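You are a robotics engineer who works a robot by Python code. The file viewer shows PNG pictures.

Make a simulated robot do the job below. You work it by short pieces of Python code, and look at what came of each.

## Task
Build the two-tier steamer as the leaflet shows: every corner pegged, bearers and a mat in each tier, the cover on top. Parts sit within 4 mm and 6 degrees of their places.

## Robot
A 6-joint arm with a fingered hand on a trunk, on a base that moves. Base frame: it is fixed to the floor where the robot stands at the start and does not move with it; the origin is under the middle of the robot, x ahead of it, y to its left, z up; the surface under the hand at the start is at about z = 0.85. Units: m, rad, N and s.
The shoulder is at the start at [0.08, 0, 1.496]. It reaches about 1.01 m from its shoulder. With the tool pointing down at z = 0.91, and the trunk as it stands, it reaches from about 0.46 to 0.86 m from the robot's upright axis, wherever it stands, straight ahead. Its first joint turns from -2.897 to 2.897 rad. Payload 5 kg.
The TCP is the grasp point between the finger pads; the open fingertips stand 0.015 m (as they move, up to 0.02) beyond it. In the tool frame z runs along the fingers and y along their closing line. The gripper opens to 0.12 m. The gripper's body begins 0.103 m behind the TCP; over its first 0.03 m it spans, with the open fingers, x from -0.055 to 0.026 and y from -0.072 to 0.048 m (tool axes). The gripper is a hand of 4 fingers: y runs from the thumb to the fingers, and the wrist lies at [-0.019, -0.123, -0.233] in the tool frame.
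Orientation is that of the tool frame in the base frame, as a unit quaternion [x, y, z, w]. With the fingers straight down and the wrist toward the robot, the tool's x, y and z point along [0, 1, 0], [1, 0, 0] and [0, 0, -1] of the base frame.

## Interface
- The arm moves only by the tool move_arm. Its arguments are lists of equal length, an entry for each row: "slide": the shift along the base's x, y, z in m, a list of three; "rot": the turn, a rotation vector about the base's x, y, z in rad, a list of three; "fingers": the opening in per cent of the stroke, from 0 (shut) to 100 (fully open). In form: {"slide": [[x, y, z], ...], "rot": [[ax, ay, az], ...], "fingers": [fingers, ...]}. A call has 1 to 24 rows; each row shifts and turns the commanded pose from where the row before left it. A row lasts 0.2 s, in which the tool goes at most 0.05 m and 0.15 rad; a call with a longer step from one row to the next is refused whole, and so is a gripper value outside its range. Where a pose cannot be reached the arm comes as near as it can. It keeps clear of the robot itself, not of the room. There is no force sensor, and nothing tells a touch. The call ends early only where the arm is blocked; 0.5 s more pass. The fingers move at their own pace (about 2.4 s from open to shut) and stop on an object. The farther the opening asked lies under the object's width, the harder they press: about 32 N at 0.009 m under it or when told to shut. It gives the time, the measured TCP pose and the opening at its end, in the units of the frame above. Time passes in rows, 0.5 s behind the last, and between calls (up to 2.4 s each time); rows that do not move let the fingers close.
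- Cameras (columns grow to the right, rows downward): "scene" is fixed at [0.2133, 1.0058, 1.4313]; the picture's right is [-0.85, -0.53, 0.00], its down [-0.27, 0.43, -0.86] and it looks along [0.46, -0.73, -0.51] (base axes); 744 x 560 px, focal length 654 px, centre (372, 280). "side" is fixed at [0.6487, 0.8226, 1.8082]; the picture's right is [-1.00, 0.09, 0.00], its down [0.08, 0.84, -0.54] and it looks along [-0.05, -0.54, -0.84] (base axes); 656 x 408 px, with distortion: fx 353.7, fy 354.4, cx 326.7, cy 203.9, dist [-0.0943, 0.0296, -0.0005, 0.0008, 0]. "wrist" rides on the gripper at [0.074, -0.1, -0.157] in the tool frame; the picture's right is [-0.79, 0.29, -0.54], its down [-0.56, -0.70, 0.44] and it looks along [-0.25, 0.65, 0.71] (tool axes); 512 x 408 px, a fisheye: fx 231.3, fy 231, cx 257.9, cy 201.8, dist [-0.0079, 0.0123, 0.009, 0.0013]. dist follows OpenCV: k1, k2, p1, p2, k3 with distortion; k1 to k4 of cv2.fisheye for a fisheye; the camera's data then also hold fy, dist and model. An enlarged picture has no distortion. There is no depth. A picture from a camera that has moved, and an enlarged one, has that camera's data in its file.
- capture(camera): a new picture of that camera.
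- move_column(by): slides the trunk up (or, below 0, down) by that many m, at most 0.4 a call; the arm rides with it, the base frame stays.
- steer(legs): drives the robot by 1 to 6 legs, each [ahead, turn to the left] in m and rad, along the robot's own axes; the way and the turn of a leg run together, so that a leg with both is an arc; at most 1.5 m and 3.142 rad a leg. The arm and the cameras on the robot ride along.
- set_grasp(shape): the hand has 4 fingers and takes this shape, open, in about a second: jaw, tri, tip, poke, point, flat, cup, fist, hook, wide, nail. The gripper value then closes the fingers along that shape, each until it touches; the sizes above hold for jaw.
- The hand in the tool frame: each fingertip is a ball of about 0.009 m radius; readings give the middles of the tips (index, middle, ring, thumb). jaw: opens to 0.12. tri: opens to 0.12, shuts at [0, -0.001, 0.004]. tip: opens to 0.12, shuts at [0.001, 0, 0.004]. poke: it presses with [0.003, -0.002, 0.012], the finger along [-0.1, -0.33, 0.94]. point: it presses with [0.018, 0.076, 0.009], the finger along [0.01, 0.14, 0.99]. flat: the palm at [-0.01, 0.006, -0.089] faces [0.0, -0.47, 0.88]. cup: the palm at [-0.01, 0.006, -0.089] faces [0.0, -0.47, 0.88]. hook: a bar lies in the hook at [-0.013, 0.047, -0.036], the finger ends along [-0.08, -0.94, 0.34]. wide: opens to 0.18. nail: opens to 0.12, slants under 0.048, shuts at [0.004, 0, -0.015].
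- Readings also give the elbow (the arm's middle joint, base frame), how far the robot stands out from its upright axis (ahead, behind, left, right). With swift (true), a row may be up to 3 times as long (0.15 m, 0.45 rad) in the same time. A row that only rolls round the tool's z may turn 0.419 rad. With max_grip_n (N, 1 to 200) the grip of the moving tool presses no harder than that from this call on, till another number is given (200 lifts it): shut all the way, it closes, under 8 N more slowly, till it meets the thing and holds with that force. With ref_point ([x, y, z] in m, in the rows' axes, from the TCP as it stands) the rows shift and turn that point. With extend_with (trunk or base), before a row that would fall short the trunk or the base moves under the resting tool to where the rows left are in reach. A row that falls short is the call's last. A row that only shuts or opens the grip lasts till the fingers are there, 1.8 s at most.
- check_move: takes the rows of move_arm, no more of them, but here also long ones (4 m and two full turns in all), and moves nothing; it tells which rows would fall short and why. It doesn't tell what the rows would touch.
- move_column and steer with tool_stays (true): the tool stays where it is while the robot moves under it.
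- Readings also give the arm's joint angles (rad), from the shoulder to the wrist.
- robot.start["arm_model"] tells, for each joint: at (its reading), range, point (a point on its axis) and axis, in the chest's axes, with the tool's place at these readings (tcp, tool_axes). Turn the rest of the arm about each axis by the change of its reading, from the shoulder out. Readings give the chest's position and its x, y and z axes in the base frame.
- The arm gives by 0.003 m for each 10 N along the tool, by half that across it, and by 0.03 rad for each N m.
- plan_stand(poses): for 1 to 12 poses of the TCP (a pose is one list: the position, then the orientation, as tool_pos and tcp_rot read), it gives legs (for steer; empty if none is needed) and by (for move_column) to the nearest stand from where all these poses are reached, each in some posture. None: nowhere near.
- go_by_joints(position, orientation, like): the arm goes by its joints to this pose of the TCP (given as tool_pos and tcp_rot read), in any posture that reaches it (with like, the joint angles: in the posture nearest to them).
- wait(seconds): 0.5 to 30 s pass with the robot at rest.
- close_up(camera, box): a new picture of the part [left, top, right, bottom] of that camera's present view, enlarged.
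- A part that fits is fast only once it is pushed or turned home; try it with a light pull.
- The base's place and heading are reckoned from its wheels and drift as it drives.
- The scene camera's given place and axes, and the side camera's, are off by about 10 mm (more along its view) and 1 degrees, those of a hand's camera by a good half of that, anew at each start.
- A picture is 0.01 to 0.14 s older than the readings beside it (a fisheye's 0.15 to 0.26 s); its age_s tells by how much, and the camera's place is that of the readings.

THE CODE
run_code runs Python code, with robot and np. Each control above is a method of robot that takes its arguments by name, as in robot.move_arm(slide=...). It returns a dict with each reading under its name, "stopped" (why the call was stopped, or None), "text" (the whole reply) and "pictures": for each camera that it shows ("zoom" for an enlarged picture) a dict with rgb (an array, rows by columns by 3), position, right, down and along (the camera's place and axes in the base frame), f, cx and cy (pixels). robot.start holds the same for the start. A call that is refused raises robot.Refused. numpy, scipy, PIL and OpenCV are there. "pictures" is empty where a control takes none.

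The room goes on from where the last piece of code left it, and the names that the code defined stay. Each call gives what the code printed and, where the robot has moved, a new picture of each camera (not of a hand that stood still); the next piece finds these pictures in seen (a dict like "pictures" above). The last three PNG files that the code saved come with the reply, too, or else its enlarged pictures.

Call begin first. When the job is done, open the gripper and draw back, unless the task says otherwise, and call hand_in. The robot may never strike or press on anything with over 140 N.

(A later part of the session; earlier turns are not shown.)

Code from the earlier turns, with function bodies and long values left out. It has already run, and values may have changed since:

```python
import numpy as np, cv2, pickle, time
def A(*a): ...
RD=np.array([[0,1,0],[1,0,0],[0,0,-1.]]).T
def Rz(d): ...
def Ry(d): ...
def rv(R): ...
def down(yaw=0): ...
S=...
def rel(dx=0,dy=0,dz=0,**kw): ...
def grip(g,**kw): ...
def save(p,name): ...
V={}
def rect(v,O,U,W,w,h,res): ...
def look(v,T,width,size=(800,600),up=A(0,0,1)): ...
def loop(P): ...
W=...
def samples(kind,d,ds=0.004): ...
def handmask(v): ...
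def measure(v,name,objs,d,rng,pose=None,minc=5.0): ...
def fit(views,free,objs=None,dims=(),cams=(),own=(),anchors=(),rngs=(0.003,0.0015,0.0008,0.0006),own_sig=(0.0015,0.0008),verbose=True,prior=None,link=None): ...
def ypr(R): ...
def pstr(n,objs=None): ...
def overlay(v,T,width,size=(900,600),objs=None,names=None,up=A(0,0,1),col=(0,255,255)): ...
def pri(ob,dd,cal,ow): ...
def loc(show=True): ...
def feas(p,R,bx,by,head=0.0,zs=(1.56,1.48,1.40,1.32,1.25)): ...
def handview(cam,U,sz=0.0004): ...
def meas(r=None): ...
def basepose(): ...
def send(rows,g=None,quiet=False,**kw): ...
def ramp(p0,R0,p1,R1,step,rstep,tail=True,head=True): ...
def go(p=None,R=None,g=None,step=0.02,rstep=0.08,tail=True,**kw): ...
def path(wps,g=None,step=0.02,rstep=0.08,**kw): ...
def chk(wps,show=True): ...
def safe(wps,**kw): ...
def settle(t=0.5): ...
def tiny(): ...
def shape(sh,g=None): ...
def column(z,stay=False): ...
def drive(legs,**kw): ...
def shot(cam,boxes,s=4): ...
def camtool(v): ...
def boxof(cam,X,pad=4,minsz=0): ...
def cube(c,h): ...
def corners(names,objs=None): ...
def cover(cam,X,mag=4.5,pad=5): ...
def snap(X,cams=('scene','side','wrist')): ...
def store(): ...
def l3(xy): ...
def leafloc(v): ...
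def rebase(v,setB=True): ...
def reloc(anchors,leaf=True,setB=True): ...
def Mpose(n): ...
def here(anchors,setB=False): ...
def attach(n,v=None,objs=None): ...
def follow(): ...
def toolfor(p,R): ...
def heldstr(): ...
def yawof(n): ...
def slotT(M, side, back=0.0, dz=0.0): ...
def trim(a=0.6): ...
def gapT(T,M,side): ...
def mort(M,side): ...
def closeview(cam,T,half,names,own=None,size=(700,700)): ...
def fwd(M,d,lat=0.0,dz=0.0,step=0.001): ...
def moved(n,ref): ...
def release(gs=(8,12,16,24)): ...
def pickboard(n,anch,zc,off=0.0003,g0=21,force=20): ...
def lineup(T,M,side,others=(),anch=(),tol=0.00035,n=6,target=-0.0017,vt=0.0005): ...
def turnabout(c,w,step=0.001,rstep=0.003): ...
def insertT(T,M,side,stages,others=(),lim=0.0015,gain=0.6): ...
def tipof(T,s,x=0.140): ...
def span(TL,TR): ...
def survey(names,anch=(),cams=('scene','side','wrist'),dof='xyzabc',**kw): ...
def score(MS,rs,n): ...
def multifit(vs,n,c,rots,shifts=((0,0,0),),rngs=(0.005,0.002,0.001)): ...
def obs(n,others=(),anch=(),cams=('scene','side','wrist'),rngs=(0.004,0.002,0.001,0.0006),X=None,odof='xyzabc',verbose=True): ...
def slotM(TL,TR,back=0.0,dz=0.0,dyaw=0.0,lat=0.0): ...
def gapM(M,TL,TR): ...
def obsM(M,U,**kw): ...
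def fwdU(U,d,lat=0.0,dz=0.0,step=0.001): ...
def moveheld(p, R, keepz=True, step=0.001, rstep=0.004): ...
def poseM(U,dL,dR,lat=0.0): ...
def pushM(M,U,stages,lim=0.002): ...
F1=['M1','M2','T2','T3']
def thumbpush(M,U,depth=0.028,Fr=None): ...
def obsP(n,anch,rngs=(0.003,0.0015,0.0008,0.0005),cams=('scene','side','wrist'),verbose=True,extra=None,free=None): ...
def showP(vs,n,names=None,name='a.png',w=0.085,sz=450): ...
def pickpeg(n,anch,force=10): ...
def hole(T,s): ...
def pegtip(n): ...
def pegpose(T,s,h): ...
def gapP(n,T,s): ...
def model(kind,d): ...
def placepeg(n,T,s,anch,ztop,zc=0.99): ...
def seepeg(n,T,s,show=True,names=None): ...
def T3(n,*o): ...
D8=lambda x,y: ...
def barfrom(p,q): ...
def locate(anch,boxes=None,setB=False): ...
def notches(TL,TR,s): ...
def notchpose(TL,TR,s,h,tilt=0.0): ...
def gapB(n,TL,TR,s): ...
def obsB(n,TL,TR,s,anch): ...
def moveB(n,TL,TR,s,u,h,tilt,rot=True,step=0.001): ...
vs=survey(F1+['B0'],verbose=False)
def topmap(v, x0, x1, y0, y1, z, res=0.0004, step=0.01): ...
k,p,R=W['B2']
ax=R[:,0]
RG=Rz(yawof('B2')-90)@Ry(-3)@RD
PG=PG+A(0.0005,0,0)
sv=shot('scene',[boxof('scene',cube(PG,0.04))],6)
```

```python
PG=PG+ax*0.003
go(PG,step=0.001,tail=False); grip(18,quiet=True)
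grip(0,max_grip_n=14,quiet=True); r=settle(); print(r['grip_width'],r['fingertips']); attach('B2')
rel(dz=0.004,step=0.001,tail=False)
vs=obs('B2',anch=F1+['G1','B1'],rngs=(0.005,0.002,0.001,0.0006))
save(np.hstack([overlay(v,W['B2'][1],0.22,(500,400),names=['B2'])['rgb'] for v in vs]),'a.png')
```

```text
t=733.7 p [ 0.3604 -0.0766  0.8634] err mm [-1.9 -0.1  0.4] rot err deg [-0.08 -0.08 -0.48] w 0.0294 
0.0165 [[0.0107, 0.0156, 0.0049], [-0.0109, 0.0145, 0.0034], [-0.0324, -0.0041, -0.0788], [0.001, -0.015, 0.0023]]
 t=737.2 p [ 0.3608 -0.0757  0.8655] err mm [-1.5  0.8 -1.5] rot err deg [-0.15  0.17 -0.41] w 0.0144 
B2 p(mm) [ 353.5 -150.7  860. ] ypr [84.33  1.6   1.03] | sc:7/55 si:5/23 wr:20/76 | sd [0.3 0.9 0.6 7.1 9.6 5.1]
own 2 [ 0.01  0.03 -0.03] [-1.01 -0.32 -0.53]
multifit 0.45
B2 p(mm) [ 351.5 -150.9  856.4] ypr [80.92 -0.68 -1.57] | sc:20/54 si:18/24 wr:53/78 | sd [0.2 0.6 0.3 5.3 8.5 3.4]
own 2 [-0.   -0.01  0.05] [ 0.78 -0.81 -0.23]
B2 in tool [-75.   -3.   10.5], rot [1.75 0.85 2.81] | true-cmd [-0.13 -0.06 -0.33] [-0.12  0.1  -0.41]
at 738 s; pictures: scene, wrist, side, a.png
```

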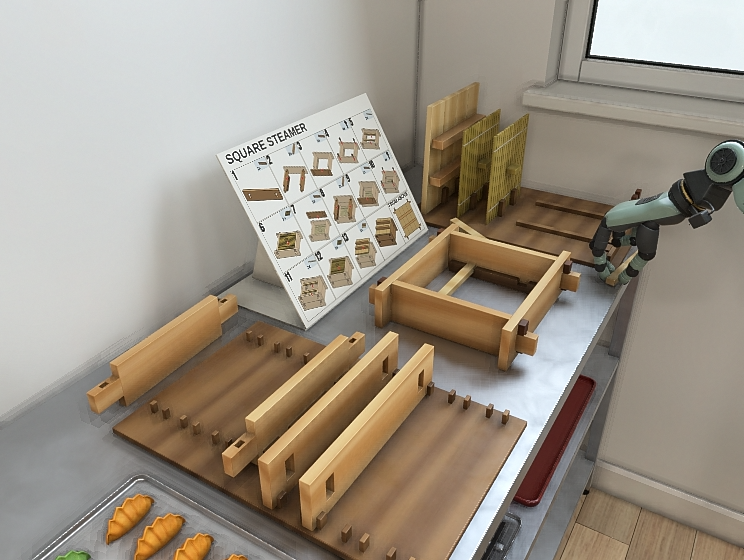

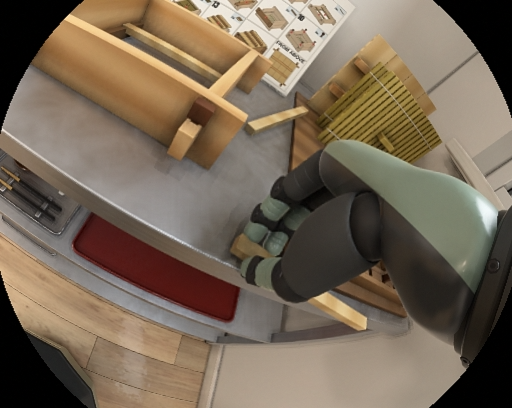

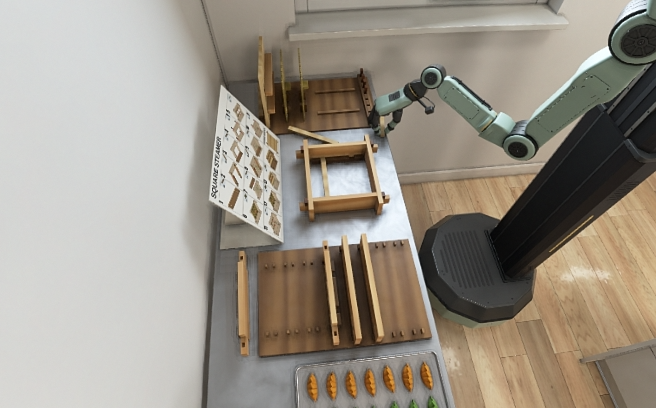

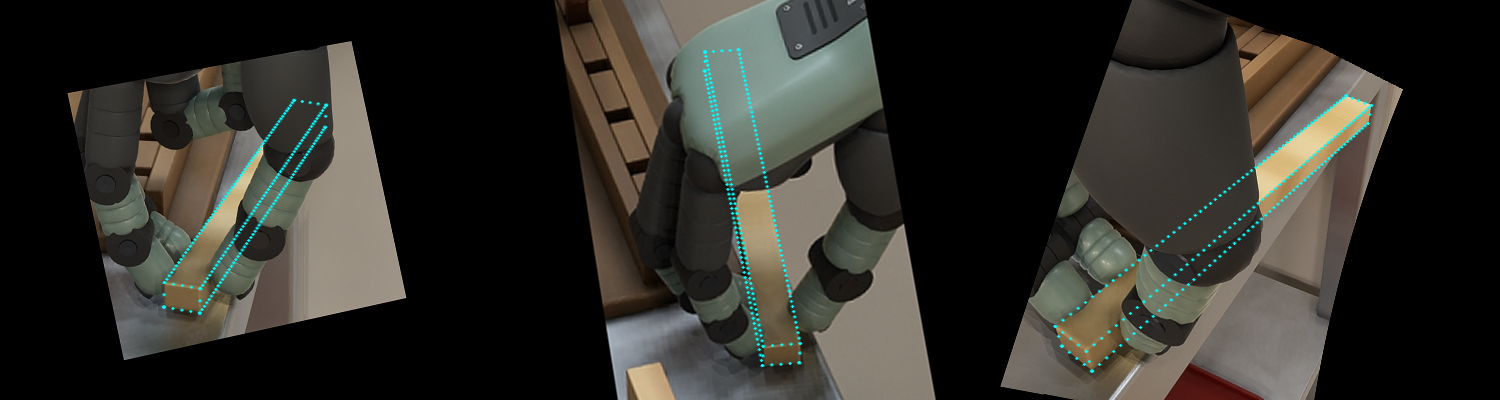

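```python
turnabout(A(0.3585,-0.105,0.856),[0,0,7.5],step=0.001,rstep=0.01)
rel(dz=0.004,step=0.001,tail=False)
vs=obs('B2',anch=F1+['G1','B1'],rngs=(0.005,0.002,0.001,0.0006)); print(S.last['fingertips'])
sv=shot('scene',[boxof('scene',cube(S.p,0.03))],6); save(np.hstack([look(sv,S.p,0.08,(500,400))['rgb'],overlay(vs[2],W['B2'][1],0.22,(500,400),names=['B2'])['rgb']]),'a.png')
```

```text
t=740.7 p [ 0.3576 -0.0762  0.865 ] err mm [-1.  0. -2.] rot err deg [-0.06  0.01 -0.36] w 0.015 
 t=741.9 p [ 0.3575 -0.0762  0.8707] err mm [-1.1  0.  -0.3] rot err deg [-0.06  0.01 -0.36] w 0.0147 
B2 p(mm) [ 358.5 -152.1  859. ] ypr [89.12 -2.14 -0.46] | sc:30/49 si:15/34 wr:46/78 | sd [0.2 0.6 0.5 5.  8.6 2.6]
own 2 [-0.02 -0.02  0.08] [ 1.27 -1.05 -0.35]
B2 in tool [-75.3  -2.3  12.1], rot [2.95 2.3  2.32] | true-cmd [-0.28 -0.4  -0.08] [-0.08 -0.04 -0.24]
[[0.0107, 0.0156, 0.0049], [-0.0122, 0.0164, 0.0038], [-0.0324, -0.0041, -0.0788], [0.0026, -0.0144, 0.0025]]
at 742 s; pictures: scene, wrist, side, a.png
```

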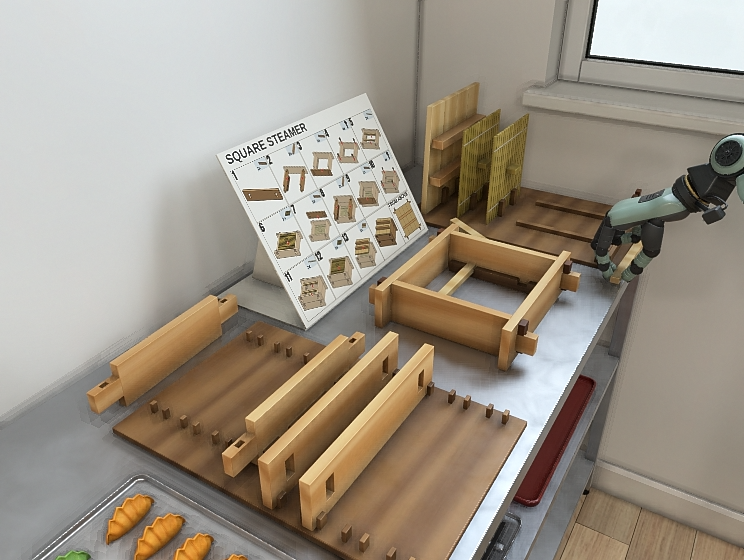

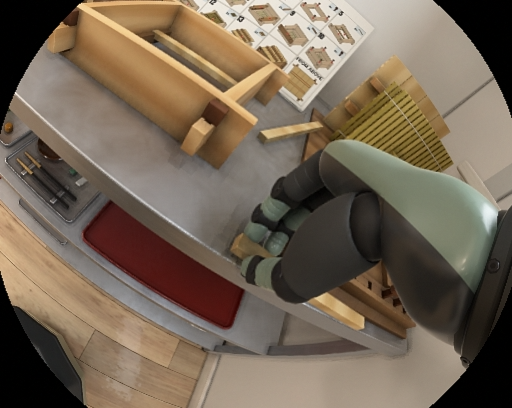

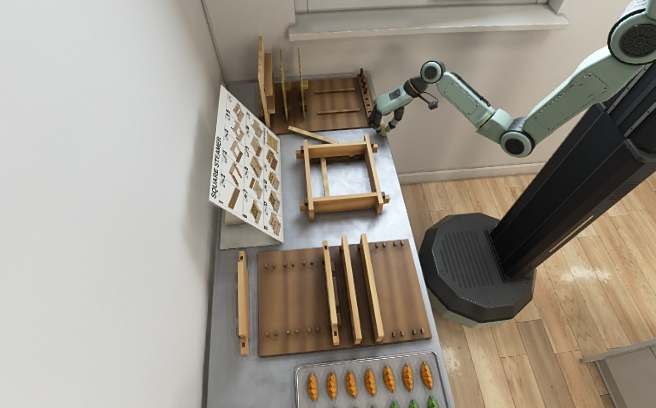

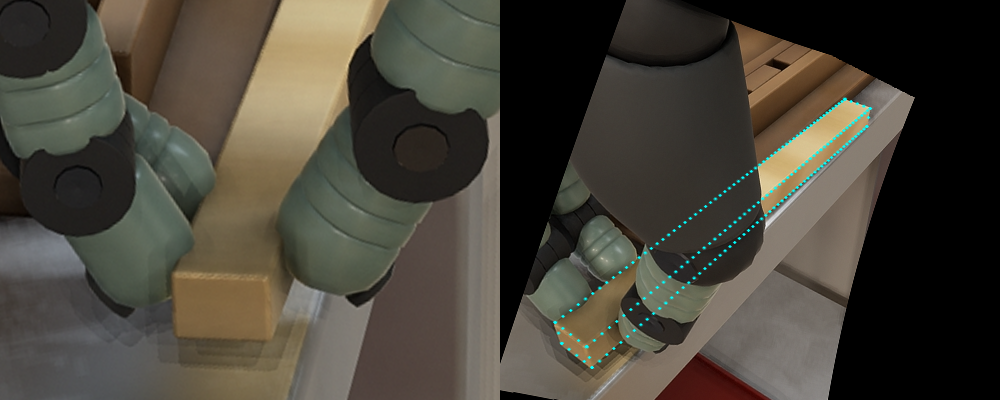

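```python
rel(dz=-0.004,step=0.001,tail=False)
go(S.p+A(0.0003,0.064,0),step=0.003)
rel(dz=-0.002,step=0.001,tail=False)
follow(); release((14,18,24)); rel(dz=0.03,step=0.004); 
safe([((0.375,-0.09,0.95),down(0))],step=0.01)
W['B2']=['B',A(0.3588,-0.088,0.8552),Rz(89)]
vs=snap(corners(['B2'])); fit([vs[2]],{},anchors=F1+['B1','G1'],own=[0],own_sig=(0.004,0.003),verbose=False)
multifit(vs,'B2',W['B2'][1],[(0,0,a) for a in (0,-2,2,-4,4)]); fit(vs,{'B2':'xyzabc'},rngs=(0.002,0.001,0.0006)); rebase(vs[2],False)
save(np.hstack([overlay(v,W['B2'][1],0.22,(500,400),names=['B2'])['rgb'] for v in vs]),'a.png')
```

```text
t=743.5 p [ 0.3566 -0.0761  0.8651] err mm [-2.   0.1 -1.9] rot err deg [-0.06  0.01 -0.36] w 0.0147 
 t=748.5 p [ 0.3568 -0.012   0.8651] err mm [-2.1  0.2 -1.9] rot err deg [-0.14 -0.07 -0.36] w 0.0146 
 t=749.2 p [ 0.3585 -0.0109  0.8642] err mm [-0.4  1.3 -0.8] rot err deg [-0.14 -0.07 -0.36] w 0.0146 
open 0.0277 [[0.0106, 0.0236, 0.005], [-0.012, 0.0235, 0.0033], [-0.0334, -0.008, -0.065], [-0.0001, -0.0243, 0.004]]
 t=754.3 p [ 0.3577 -0.0107  0.8944] err mm [-1.2  1.5 -0.6] rot err deg [-0.06  0.01 -0.36] w 0.0277 
 t=757.8 p [ 0.3736 -0.0881  0.9497] err mm [-1.4  1.9 -0.3] rot err deg [-0.08  0.24 -0.05] w 0.0277 
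Traceback (most recent call last):
  File "code89", line 8, in <module>
    vs=snap(corners(['B2'])); fit([vs[2]],{},anchors=F1+['B1','G1'],own=[0],own_sig=(0.004,0.003),verbose=False)
                              ~~~^^^^^^^^^^^^^^^^^^^^^^^^^^^^^^^^^^^^^^^^^^^^^^^^^^^^^^^^^^^^^^^^^^^^^^^^^^^^^^^
ValueError: need at least one array to concatenate
at 758 s; pictures: scene, wrist, side, 1668_zoom.png, 1669_zoom.png, 1670_zoom.png
```

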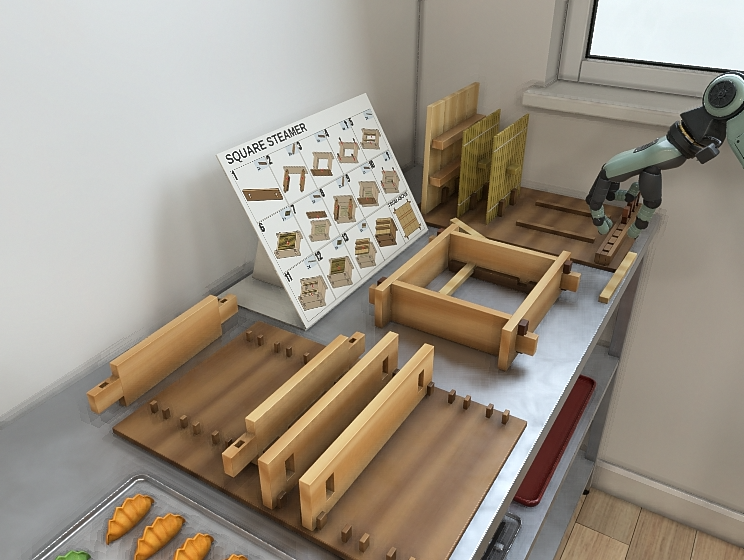

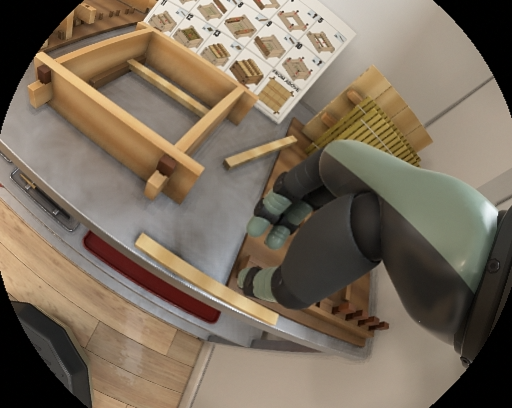

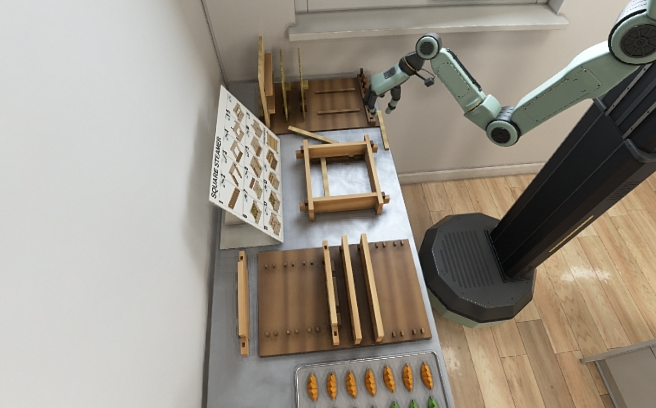

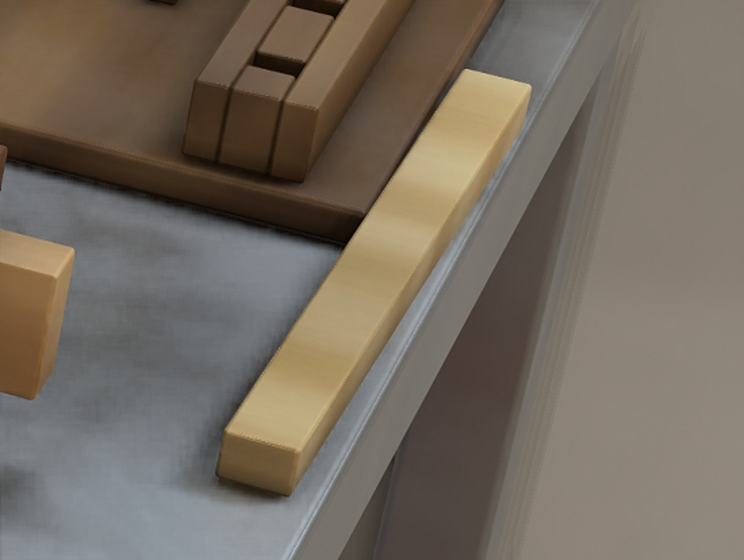

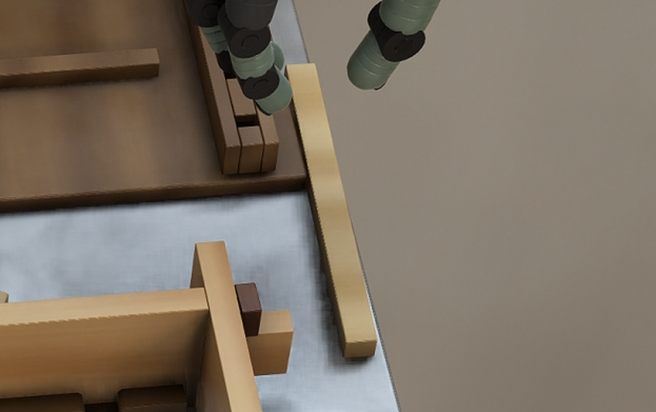

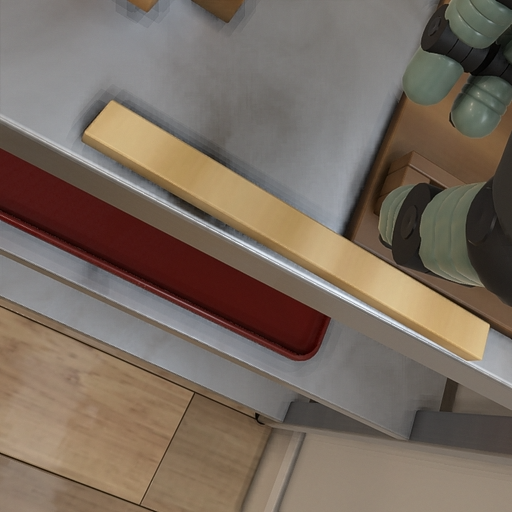

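```python
v=locate(F1+['B1','G1','P4']); vs=vs[:2]+[v]
multifit(vs,'B2',W['B2'][1],[(0,0,a) for a in (0,-2,2,-4,4)]); fit(vs,{'B2':'xyzabc'},rngs=(0.002,0.001,0.0006))
shape('tip',23)
k,p,R=W['B2']; RG=Rz(yawof('B2')-90)@Ry(-4)@RD; PG=p+A(0.0003,0.0005,0); PG[2]=0.8622
safe([(PG+A(0,0,0.03),RG)],step=0.01); v=locate(F1+['B1','B2','G1','P4'])
go(PG+A(0,0,0.005),RG,step=0.003); v=locate(F1+['B1','B2','G1','P4'])
go(PG,step=0.001,tail=False); grip(17,quiet=True)
grip(0,max_grip_n=10,quiet=True); r=settle(); print(r['grip_width'],r['fingertips']); attach('B2')
rel(dz=0.006,step=0.001,tail=False)
def obs(n,others=(),anch=(),cams=('scene','side','wrist'),rngs=(0.004,0.002,0.001,0.0006),X=None,odof='xyzabc',verbose=True,minsc=0.45):
    follow(); X=corners([n]+list(others)) if X is None else X
    settle(); vs=[shot(c,cover(c,X,{'scene':4.2,'side':4.5,'wrist':2.6}[c])+([[40,30,330,260]] if c=='wrist' and len(anch) else []),{'scene':5,'side':5,'wrist':4}[c]) for c in cams]
    wi=[i for i,v in enumerate(vs) if v['cam']=='wrist']
    fr={n:'xyzabc'}; fr.update({k:odof for k in others}); keep=dict(W)
    MS,rs=fit(vs,fr,anchors=anch,own=wi,own_sig=(0.003,0.002),rngs=rngs,verbose=verbose)
    if score(MS,rs,n)<0.55:
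        W.update(keep)
        for i in wi: vs[i].pop('own',None)
        multifit(vs,n,S.p,[(0,0,a) for a in (-2,2,-4,4,-6,6)]+[(a,0,b) for a in(-3,3) for b in (0,-3,3)]+[(0,a,b) for a in(-3,3) for b in (0,-3,3)])
        MS,rs=fit(vs,fr,anchors=anch,own=wi,own_sig=(0.003,0.002),rngs=rngs[1:],verbose=True)
        if score(MS,rs,n)<minsc: S.vs=vs; raise RuntimeError('poor fit')
    if wi:
        attach(n,vs[wi[0]]); p,R=camtool(vs[wi[0]]); S.dev=(p-S.p,rv(R@S.R.T))
        if verbose: print(heldstr(),'| true-cmd',np.round(S.dev[0]*1000,2),np.round(np.degrees(S.dev[1]),2))
    return vs
vs=obs('B2',anch=F1+['G1','B1'],rngs=(0.005,0.002,0.001,0.0006))
sv=shot('scene',[boxof('scene',cube(S.p,0.03))],6); save(np.hstack([look(sv,S.p,0.08,(500,400))['rgb'],overlay(vs[2],W['B2'][1],0.22,(500,400),names=['B2'])['rgb']]),'a.png')
```

```text
inliers 395 / 652
true-cmd [ 1.18  1.97 -0.57] [-0.1   0.25  0.26]
multifit 0.79
B2 p(mm) [359.4 -87.3 855.4] ypr [89.14  0.02 -0.18] | sc:79/87 si:58/75 wr:53/83 | sd [0.1 0.2 0.2 1.8 7.1 0.9]
tip 0.0263
 t=765.8 p [ 0.3553 -0.087   0.8915] err mm [-4.5 -0.2 -0.7] rot err deg [-0.05  0.19 -0.57] w 0.0263 
inliers 364 / 593
true-cmd [-1.94 -1.29 -1.57] [-0.08  0.18 -0.28]
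 t=768.7 p [ 0.3591 -0.0866  0.869 ] err mm [-0.7  0.2  1.8] rot err deg [ 0.25 -0.3  -0.07] w 0.0263 
inliers 330 / 550
true-cmd [0.92 0.14 1.37] [ 0.21 -0.21  0.25]
 t=770.7 p [ 0.3589 -0.0859  0.8627] err mm [-0.9  0.9  0.5] rot err deg [-0.03 -0.17 -0.48] w 0.0261 
0.018 [[0.0016, 0.0144, 0.0035], [-0.0115, -0.0027, -0.0685], [-0.0328, -0.0047, -0.0783], [0.0004, -0.016, 0.0029]]
 t=774.5 p [ 0.3585 -0.0864  0.8682] err mm [-1.3  0.4 -0. ] rot err deg [-0.03 -0.01 -0.48] w 0.018 
B2 p(mm) [360.  -87.4 860.1] ypr [87.21 -0.   -0.96] | sc:52/57 si:38/57 wr:55/78 | sd [0.1 0.2 0.2 1.9 7.7 1.2]
own 2 [ 0.1 -0.1  0.3] [ 0.15 -1.79 -0.38]
B2 in tool [-1.   0.1  8.2], rot [ 3.25 -0.2   2.12] | true-cmd [-0.46  0.36  0.01] [-0.11 -0.   -0.05]
at 775 s; pictures: scene, wrist, side, a.png
```

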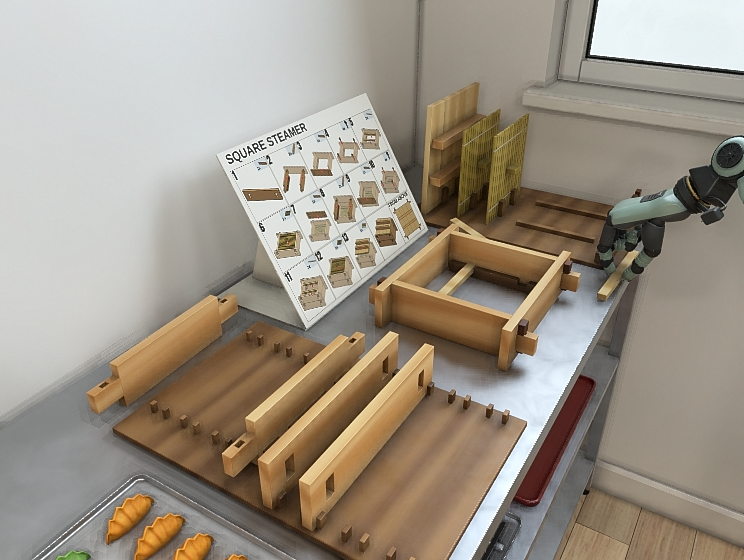

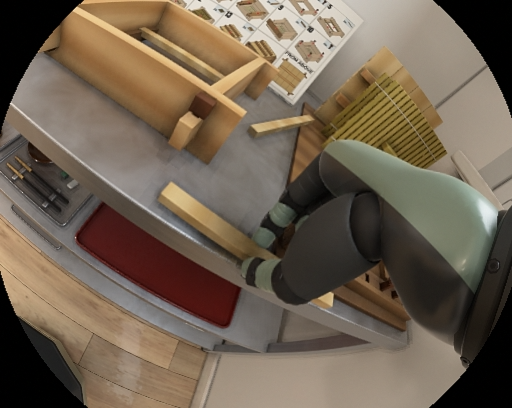

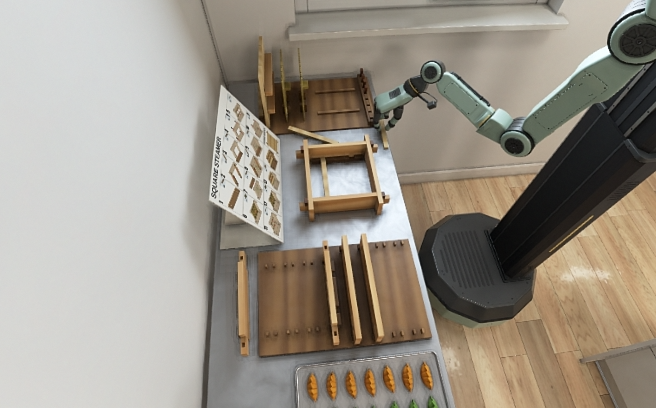

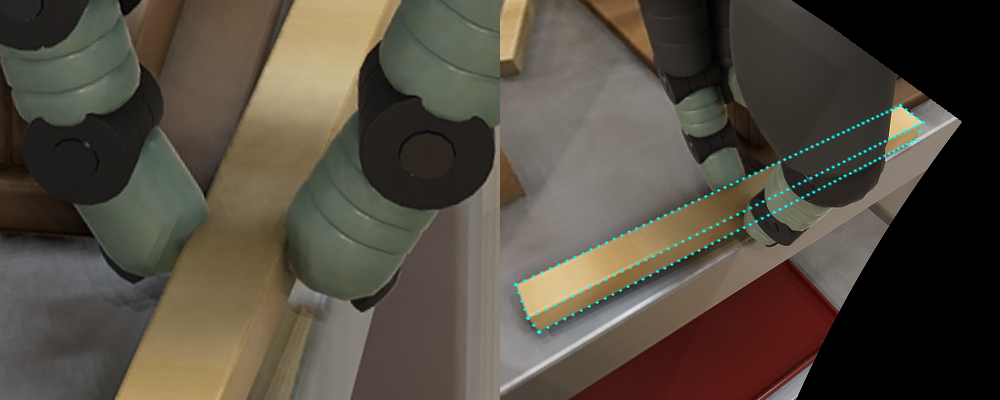

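```python
trim(0.5)
tp,tR=toolfor(A(0.4938,-0.235,0.8752+0.004),Rz(90.6))
path([(S.p+A(0.001,0,0.009),None),(S.p+A(0.011,0,0.014),None),(S.p+A(0.012,0,0.034),None),((0.40,-0.12,0.905),tR)],step=0.004,rstep=0.02)
safe([((0.494,-0.125,0.905),tR)],step=0.008)
column(1.33,stay=True)
safe([((tp[0],tp[1],0.903),tR),(tp,tR)],step=0.008)
vs=obs('B2',anch=F1+['G1','B1'],rngs=(0.005,0.002,0.001,0.0006)); tiny()
```

```text
t=781.1 p [ 0.3989 -0.1189  0.9045] err mm [-1.1  1.1 -0.5] rot err deg [-0.22  0.01 -0.18] w 0.018 
 t=785.0 p [ 0.4938 -0.1242  0.9036] err mm [-0.2  0.8 -1.4] rot err deg [-0.14  0.09 -0.42] w 0.018 
column 1.331 t=786.9 p [ 0.4935 -0.1258  0.9048] err mm [-0.5 -0.8 -0.2] rot err deg [-0.13 -0.08 -0.42] w 0.018 
 t=791.3 p [ 0.4918 -0.2331  0.8867] err mm [-1.4  1.  -0.6] rot err deg [-0.14  0.09 -0.34] w 0.018 
B2 p(mm) [ 495.9 -234.3  878.1] ypr [90.27 -0.12 -0.57] | sc:48/55 si:40/43 wr:53/78 | sd [0.1 0.2 0.2 2.1 7.5 1.4]
own 2 [0.07 0.01 0.24] [ 2.77 -0.13  0.14]
B2 in tool [-0.8  0.3  8.2], rot [2.62 0.07 2.28] | true-cmd [ 1.95  0.54 -1.02] [-0.16  0.06 -0.18]
at 792 s; pictures: scene, wrist, side, t.png
```

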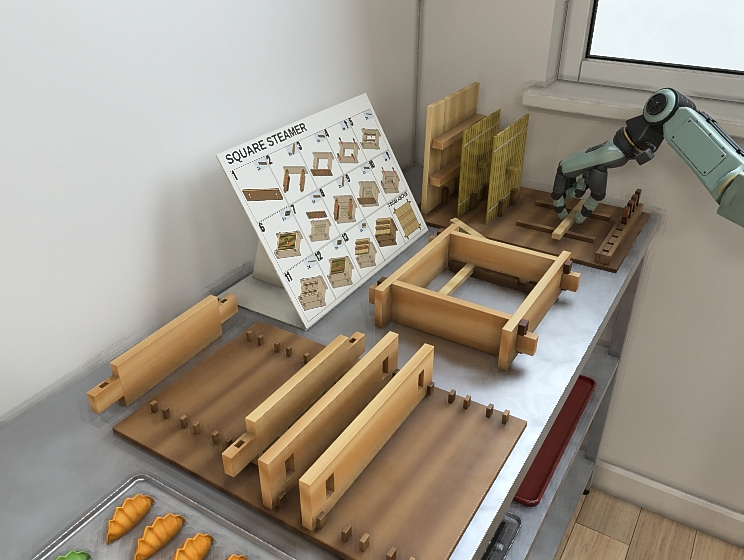

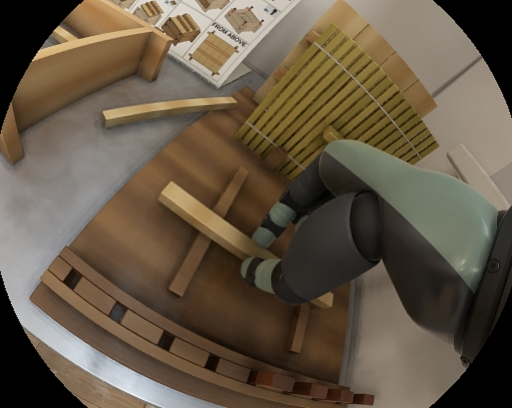

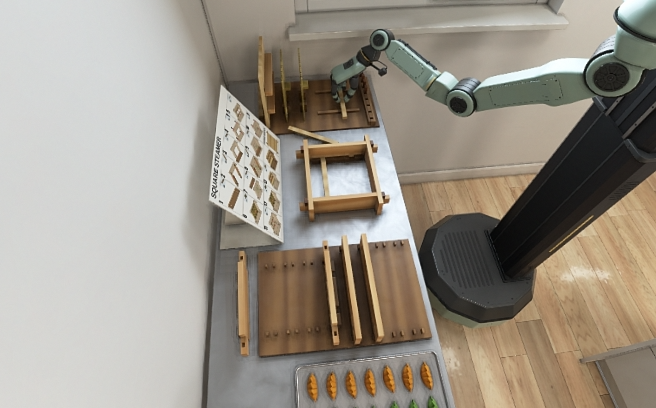

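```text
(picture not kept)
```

```python
trim(0.7)
go(toolfor(A(0.4955,-0.2345,0.8750),Rz(90.6))[0],step=0.001,tail=False); follow(); release((14,18,25))
def regrip_rails(n,pre):
    vs=snap(corners([n]),('scene','side')); W[n][1][2]=0.8752; W[n][2]=Rz(yawof(n)); multifit(vs,n,W[n][1],[(0,0,a) for a in (0,-2,2,-4,4)]); fit(vs,{n:'xyzabc'},rngs=(0.002,0.001,0.0006))
    RG=Rz(yawof(n)%180-90)@Ry(pre)@RD; PG=W[n][1]+A(0.0002,-0.0005,0.005)
    go(PG,RG,step=0.001,rstep=0.02)
    grip(0,max_grip_n=10,quiet=True); r=settle(); print(r['grip_width'],r['fingertips'][0],r['fingertips'][3]); attach(n)
    rel(dz=0.015,step=0.002,tail=False); rel(dz=0.065,step=0.008)
    return obs(n,anch=F1+['G2'],rngs=(0.005,0.002,0.001,0.0006))
vs=regrip_rails('B2',3); trim(0.6)
tp,tR=toolfor(*notchpose('T2','T3',-1,0.066,6)); print(np.degrees(rv(tR@RD.T)))
safe([((0.50,-0.05,0.975),S.R),((tp[0]+0.02,tp[1],0.975),S.R)])
column(1.42,stay=True)
safe([(tp,tR)],step=0.008,rstep=0.03)
vs,g=obsB('B2','T2','T3',-1,F1); chk([(tp-A(0,0,0.066),tR)]); tiny()
```

```text
t=792.9 p [ 0.4912 -0.2351  0.8837] err mm [-3.6 -1.4  0.5] rot err deg [ 0.02 -0.13 -0.24] w 0.018 
open 0.0311 [[0.0012, 0.0234, 0.0047], [-0.0112, -0.0047, -0.0555], [-0.0328, -0.0086, -0.066], [0.0003, -0.0251, 0.0029]]
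multifit 0.89
B2 p(mm) [ 495.4 -235.2  875.4] ypr [90.52  0.06 -1.47] | sc:69/77 si:55/60 | sd [0.1 0.4 0.2 2.  7.7 1.3]
 t=797.9 p [ 0.493  -0.2342  0.8801] err mm [-2.6  1.5 -0.3] rot err deg [-0.06 -0.33 -0.09] w 0.0311 
0.0142 [0.0022, 0.0115, 0.0052] [-0.0003, -0.018, 0.0022]
 t=802.0 p [ 0.4936 -0.2352  0.8941] err mm [-2.   0.5 -1.3] rot err deg [-0.06 -0.33 -0.09] w 0.0142 
 t=804.9 p [ 0.4945 -0.2357  0.9592] err mm [-1.1  0.  -1.2] rot err deg [-0.06 -0.33 -0.09] w 0.0142 
B2 p(mm) [ 494.7 -235.1  954.1] ypr [93.64 -0.14 -0.02] | sc:47/55 si:36/44 wr:49/80 | sd [0.1 0.3 0.2 2.7 7.7 1.5]
own 2 [ 0.   -0.01  0.39] [ 1.42  0.19 -1.08]
B2 in tool [ 0.9 -1.4  4.5], rot [-2.78  0.1  -2.93] | true-cmd [ 0.74 -0.27 -1.82] [-0.03 -0.24  0.19]
[-0.2835  8.7733 -2.5539]
 t=811.3 p [0.5127 0.132  0.9746] err mm [-1.7  0.5 -0.4] rot err deg [ 0.21  0.15 -0.28] w 0.011 
column 1.417 t=813.1 p [0.5109 0.1304 0.9731] err mm [-3.5 -1.1 -1.9] rot err deg [ 0.21  0.15 -0.28] w 0.011 
 t=815.6 p [0.4927 0.1326 0.9343] err mm [-1.7  1.1 -0.7] rot err deg [ 0.22  0.06 -0.27] w 0.011 
    B2 in tool [ 1.4 -0.8  5.4], rot [-0.57  0.15 -2.45] dev [-1.4  1.  -0.6]
B2: left end x 0.08 h 64.71 | right end x -1.87 h 64.20 | along 1.42 | tilt 8.2
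every row is in reach
at 816 s; pictures: scene, wrist, side, t.png
```

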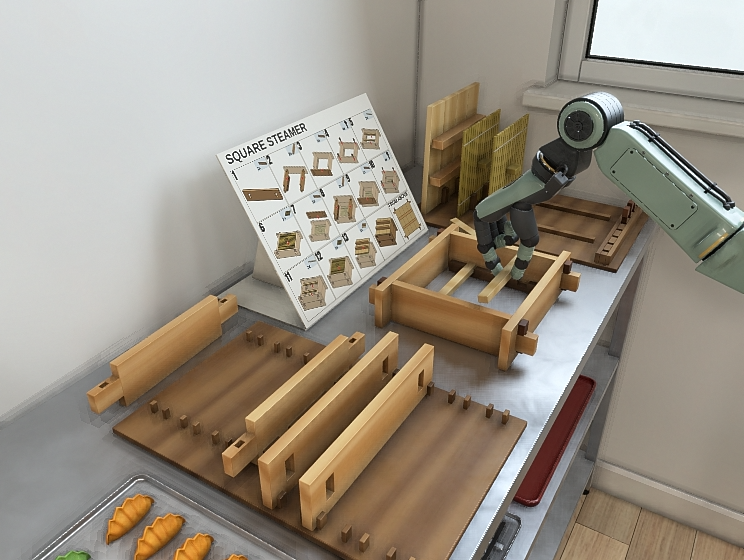

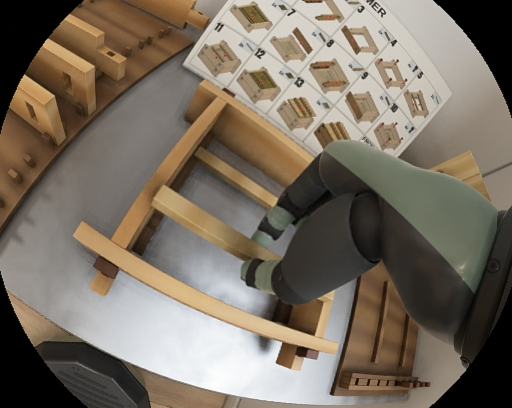

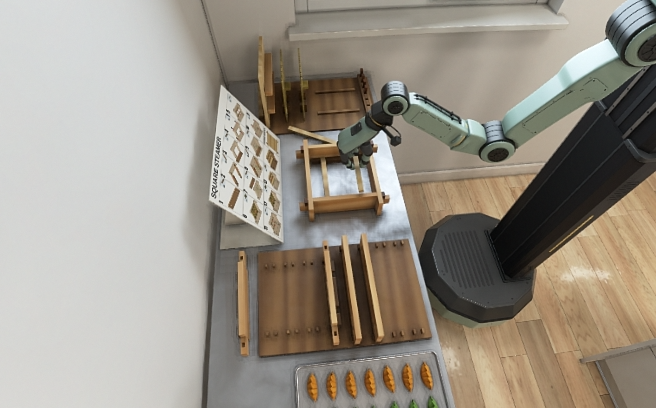

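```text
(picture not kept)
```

```python
def lowerB(n,TL,TR,s,tilt,anch):
    sg=-np.sign(tilt)
    for i in range(4):
        trim(0.5); moveB(n,TL,TR,s,sg*0.0015,0.064,tilt); vs,g=obsB(n,TL,TR,s,anch)
        if abs(g[0][1]+g[1][1])/2<0.0006: break
    trim(0.3); moveB(n,TL,TR,s,sg*0.0015,0.050,tilt,rot=False,step=0.0015); vs,g=obsB(n,TL,TR,s,anch)
    if not(min(g[0][2],g[1][2])>0.046 and max(g[0][2],g[1][2])<0.054): raise RuntimeError('caught on a wall')
    moveB(n,TL,TR,s,sg*0.0015,0.014,tilt,rot=False,step=0.0025); vs,g=obsB(n,TL,TR,s,anch)
    for i in range(5):
        trim(0.4); moveB(n,TL,TR,s,sg*0.0015,0.0115,tilt); vs,g=obsB(n,TL,TR,s,anch)
        if all(-0.0005<sg*e[0]<0.0035 for e in g): break
    else: raise RuntimeError('not lined up')
    return vs,g
def seatB(n,TL,TR,s,tilt,anch):
    sg=-np.sign(tilt)
    moveB(n,TL,TR,s,sg*0.001,0.0088,tilt,rot=False); moveB(n,TL,TR,s,-sg*0.0008,0.0084,tilt,rot=False); vs,g=obsB(n,TL,TR,s,anch)
    if not all(-0.002<sg*e[0]<0.0008 and e[2]<0.0097 for e in g): raise RuntimeError('not in the notches')
    moveB(n,TL,TR,s,-sg*0.0005,0.004,tilt,rot=False); vs,g=obsB(n,TL,TR,s,anch)
    return vs,g
vs,g=lowerB('B2','T2','T3',-1,8,F1)
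sv=shot('scene',[boxof('scene',cube(S.p+A(-0.02,0,0.03),0.06))],6); sv2=shot('side',[boxof('side',cube(S.p+A(-0.02,0,0.03),0.06))],6)
save(np.hstack([look(x,S.p+A(-0.02,0,0.03),0.14,(450,450))['rgb'] for x in (sv,sv2,vs[2])]),'a.png')
```

```text
B2 in tool [ 1.2 -1.3  5.1], rot [-1.48  0.05 -0.77] dev [-0.2  0.8  0.2]
B2: left end x 0.73 h 64.19 | right end x -4.86 h 64.87 | along 0.61 | tilt 7.3
    B2 in tool [ 1.2 -1.3  5. ], rot [-1.61  0.06 -0.74] dev [ 0.2 -0.2 -1. ]
B2: left end x -1.65 h 62.86 | right end x -1.13 h 63.29 | along -0.18 | tilt 7.8
    B2 in tool [ 3.2 -1.6  4.9], rot [-1.32 -0.47 -3.33] dev [ 0.2 -0.4 -0.2]
B2: left end x -5.92 h 49.39 | right end x 2.88 h 50.32 | along 1.66 | tilt 8.1
    B2 in tool [ 0.9 -1.5  4.8], rot [-1.42  0.03 -2.77] dev [-1.2  1.7 -1. ]
B2: left end x -5.90 h 13.37 | right end x 0.55 h 12.91 | along -0.55 | tilt 8.0
    B2 in tool [ 0.9 -1.7  4.6], rot [-0.77  0.07 -2.79] dev [-1.2  0.1  0.3]
B2: left end x -2.86 h 12.32 | right end x -2.85 h 11.71 | along 0.06 | tilt 8.6
at 829 s; pictures: scene, wrist, side, a.png
```

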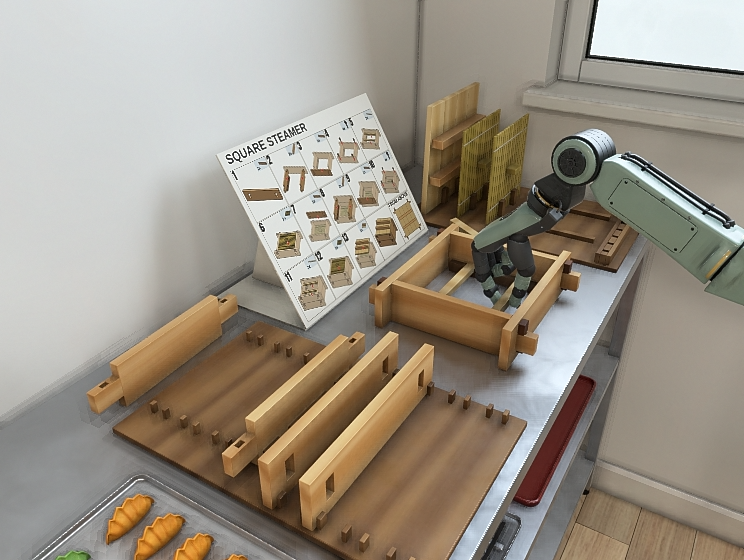

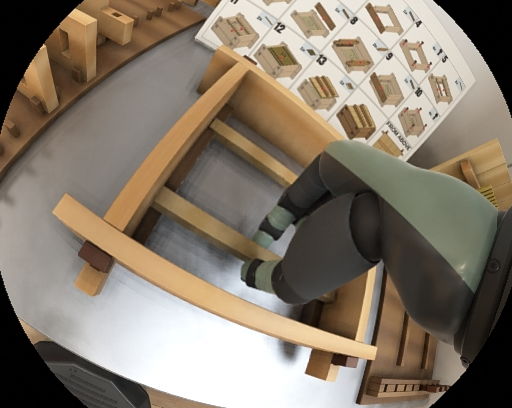

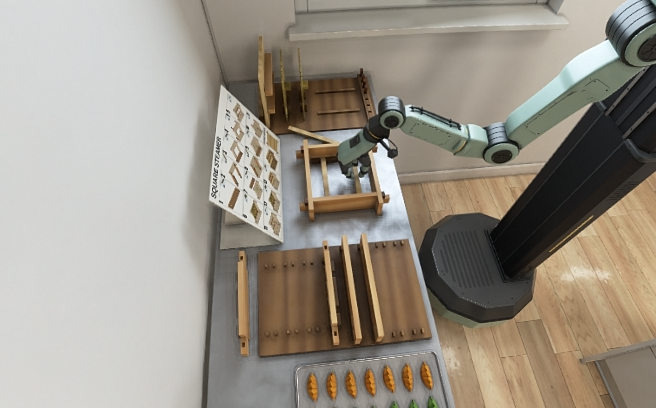

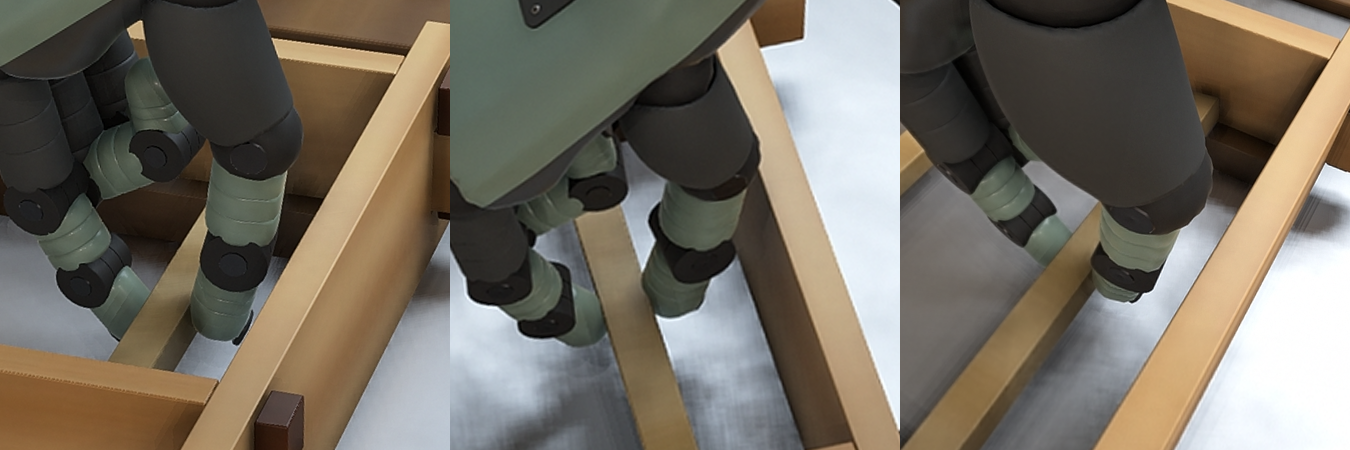

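```python
trim(0.4)
vs,g=seatB('B2','T2','T3',-1,8,F1)
release((13,17,19))
go(S.p+A(0.001,0,0.016),step=0.002,tail=False,quiet=True); go(S.p+A(0.02,0,0.07),step=0.008,quiet=True)
safe([((0.53,0.06,0.975),down(0))])
W['B2']=['B',*notchpose('T2','T3',-1,0)]
vs=survey(F1+['B0','B2'],verbose=False); gapB('B0','T2','T3',1); gapB('B2','T2','T3',-1); [print(pstr(n)) for n in F1]; store()
save(overlay(vs[2],(0.54,0.14,0.88),0.3,(700,550),names=['B0','B2'])['rgb'],'a.png')
```

```text
B2 in tool [ 2.3 -1.6  4.1], rot [-0.05 -0.43 -2.72] dev [0.5 0.2 0.4]
B2: left end x 1.54 h 8.84 | right end x 1.53 h 9.74 | along 1.62 | tilt 9.4
Traceback (most recent call last):
  File "code94", line 3, in <module>
    vs,g=seatB('B2','T2','T3',-1,8,F1)
         ~~~~~^^^^^^^^^^^^^^^^^^^^^^^^
  File "code93", line 18, in seatB
    if not all(-0.002<sg*e[0]<0.0008 and e[2]<0.0097 for e in g): raise RuntimeError('not in the notches')
                                                                  ^^^^^^^^^^^^^^^^^^^^^^^^^^^^^^^^^^^^^^^^
RuntimeError: not in the notches
at 831 s; pictures: scene, wrist, side, 1823_zoom.png, 1824_zoom.png, 1825_zoom.png
```

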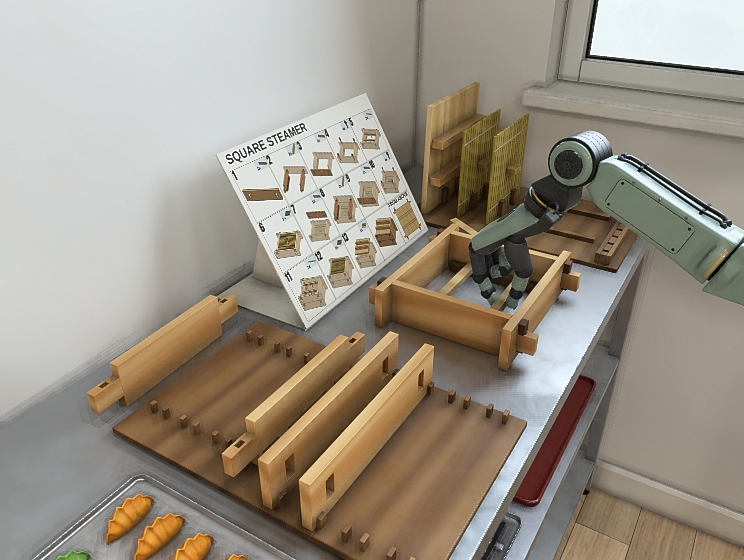

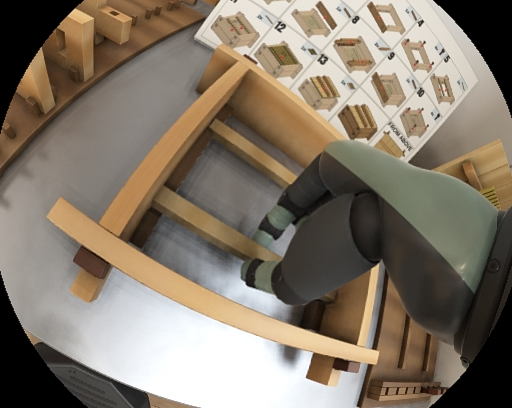

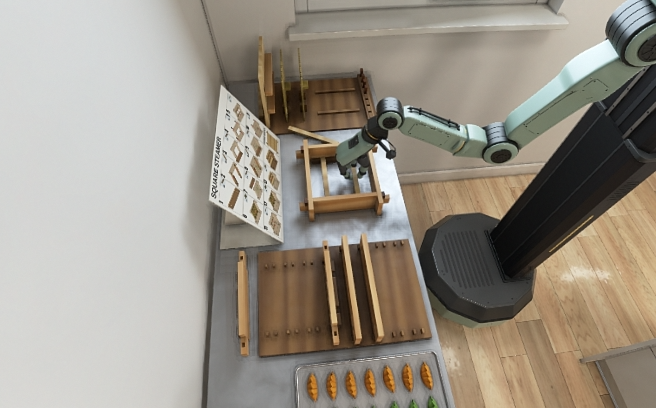

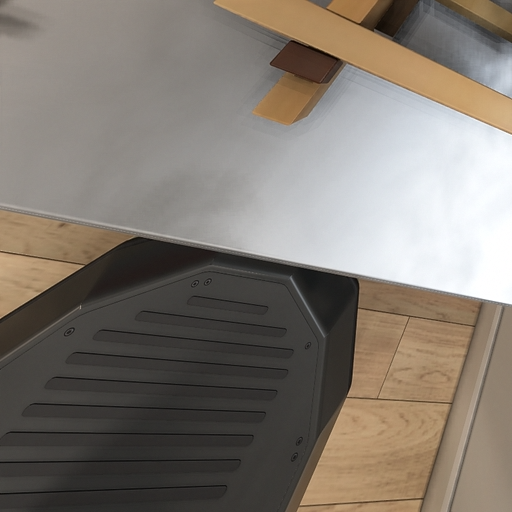

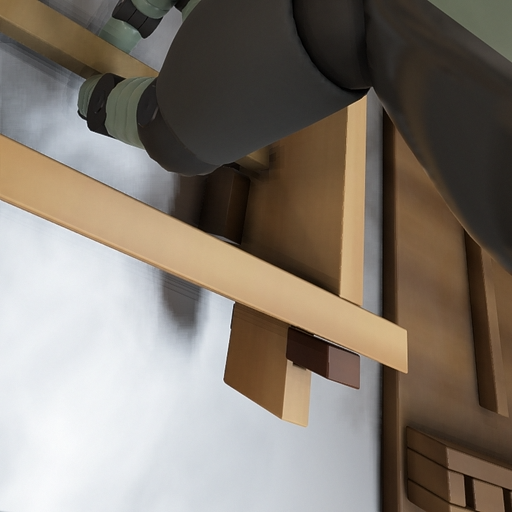

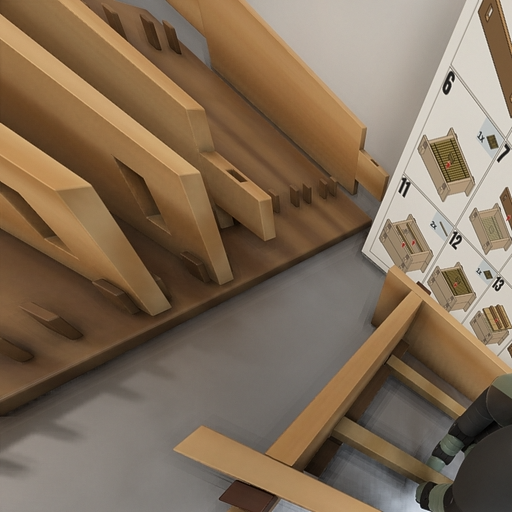

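```python
def seatB(n,TL,TR,s,tilt,anch):
    sg=-np.sign(tilt)
    moveB(n,TL,TR,s,sg*0.001,0.0088,tilt,rot=False); moveB(n,TL,TR,s,-sg*0.0008,0.0084,tilt,rot=False); vs,g=obsB(n,TL,TR,s,anch)
    if not all(-0.002<sg*e[0]<0.0008 and e[2]<0.0102 for e in g): tiny(); raise RuntimeError('not in the notches')
    moveB(n,TL,TR,s,-sg*0.0005,0.004,tilt,rot=False); vs,g=obsB(n,TL,TR,s,anch)
    return vs,g
rel(-0.0007,0,-0.005,step=0.001,tail=False); vs,g=obsB('B2','T2','T3',-1,F1)
if max(g[0][2],g[1][2])<0.007:
    release((13,17,19))
    go(S.p+A(0.001,0,0.016),step=0.002,tail=False,quiet=True); go(S.p+A(0.02,0,0.07),step=0.008,quiet=True)
    safe([((0.53,0.06,0.975),down(0))])
    W['B2']=['B',*notchpose('T2','T3',-1,0)]
    vs=survey(F1+['B0','B2'],verbose=False); gapB('B0','T2','T3',1); gapB('B2','T2','T3',-1); [print(pstr(n)) for n in F1]; store()
save(overlay(vs[2],(0.54,0.14,0.88),0.3,(700,550),names=['B0','B2'])['rgb'],'a.png')
```

```text
t=832.9 p [0.4938 0.1312 0.8725] err mm [-1.  -0.3  0.1] rot err deg [-0.    0.08 -0.01] w 0.0133 
    B2 in tool [ 1.4 -1.4  4.2], rot [ 0.03 -0.74 -2.38] dev [-0.2  0.6  0.6]
B2: left end x 0.65 h 3.38 | right end x -0.20 h 5.38 | along 1.10 | tilt 9.4
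open 0.0206 [[0.0008, 0.0198, 0.0051], [-0.0105, -0.0039, -0.0555], [-0.0329, -0.008, -0.066], [-0.0005, -0.0217, 0.0041]]
 t=844.1 p [0.5304 0.057  0.9745] err mm [ 0.4 -3.  -0.5] rot err deg [-0.24  0.24 -0.46] w 0.0206 
true-cmd [ 1.11 -1.57  0.63] [-0.31  0.31 -0.26]
B0: left end x -0.08 h 0.24 | right end x 0.24 h 0.60 | along -1.19 | tilt -0.8
B2: left end x -0.07 h 0.88 | right end x 0.04 h 0.68 | along 1.57 | tilt -0.2
M1 p(mm) [647.4 134.1 884.2] ypr [90.38  0.04 -0.09]
M2 p(mm) [437.1 131.1 884.4] ypr [90.43  0.02 -0.13]
T2 p(mm) [541.3 237.8 884.1] ypr [-179.19   -0.05   -0.02]
T3 p(mm) [542.7  27.1 884.2] ypr [ 0.98 -0.07  0.28]
at 845 s; pictures: scene, wrist, side, a.png
```

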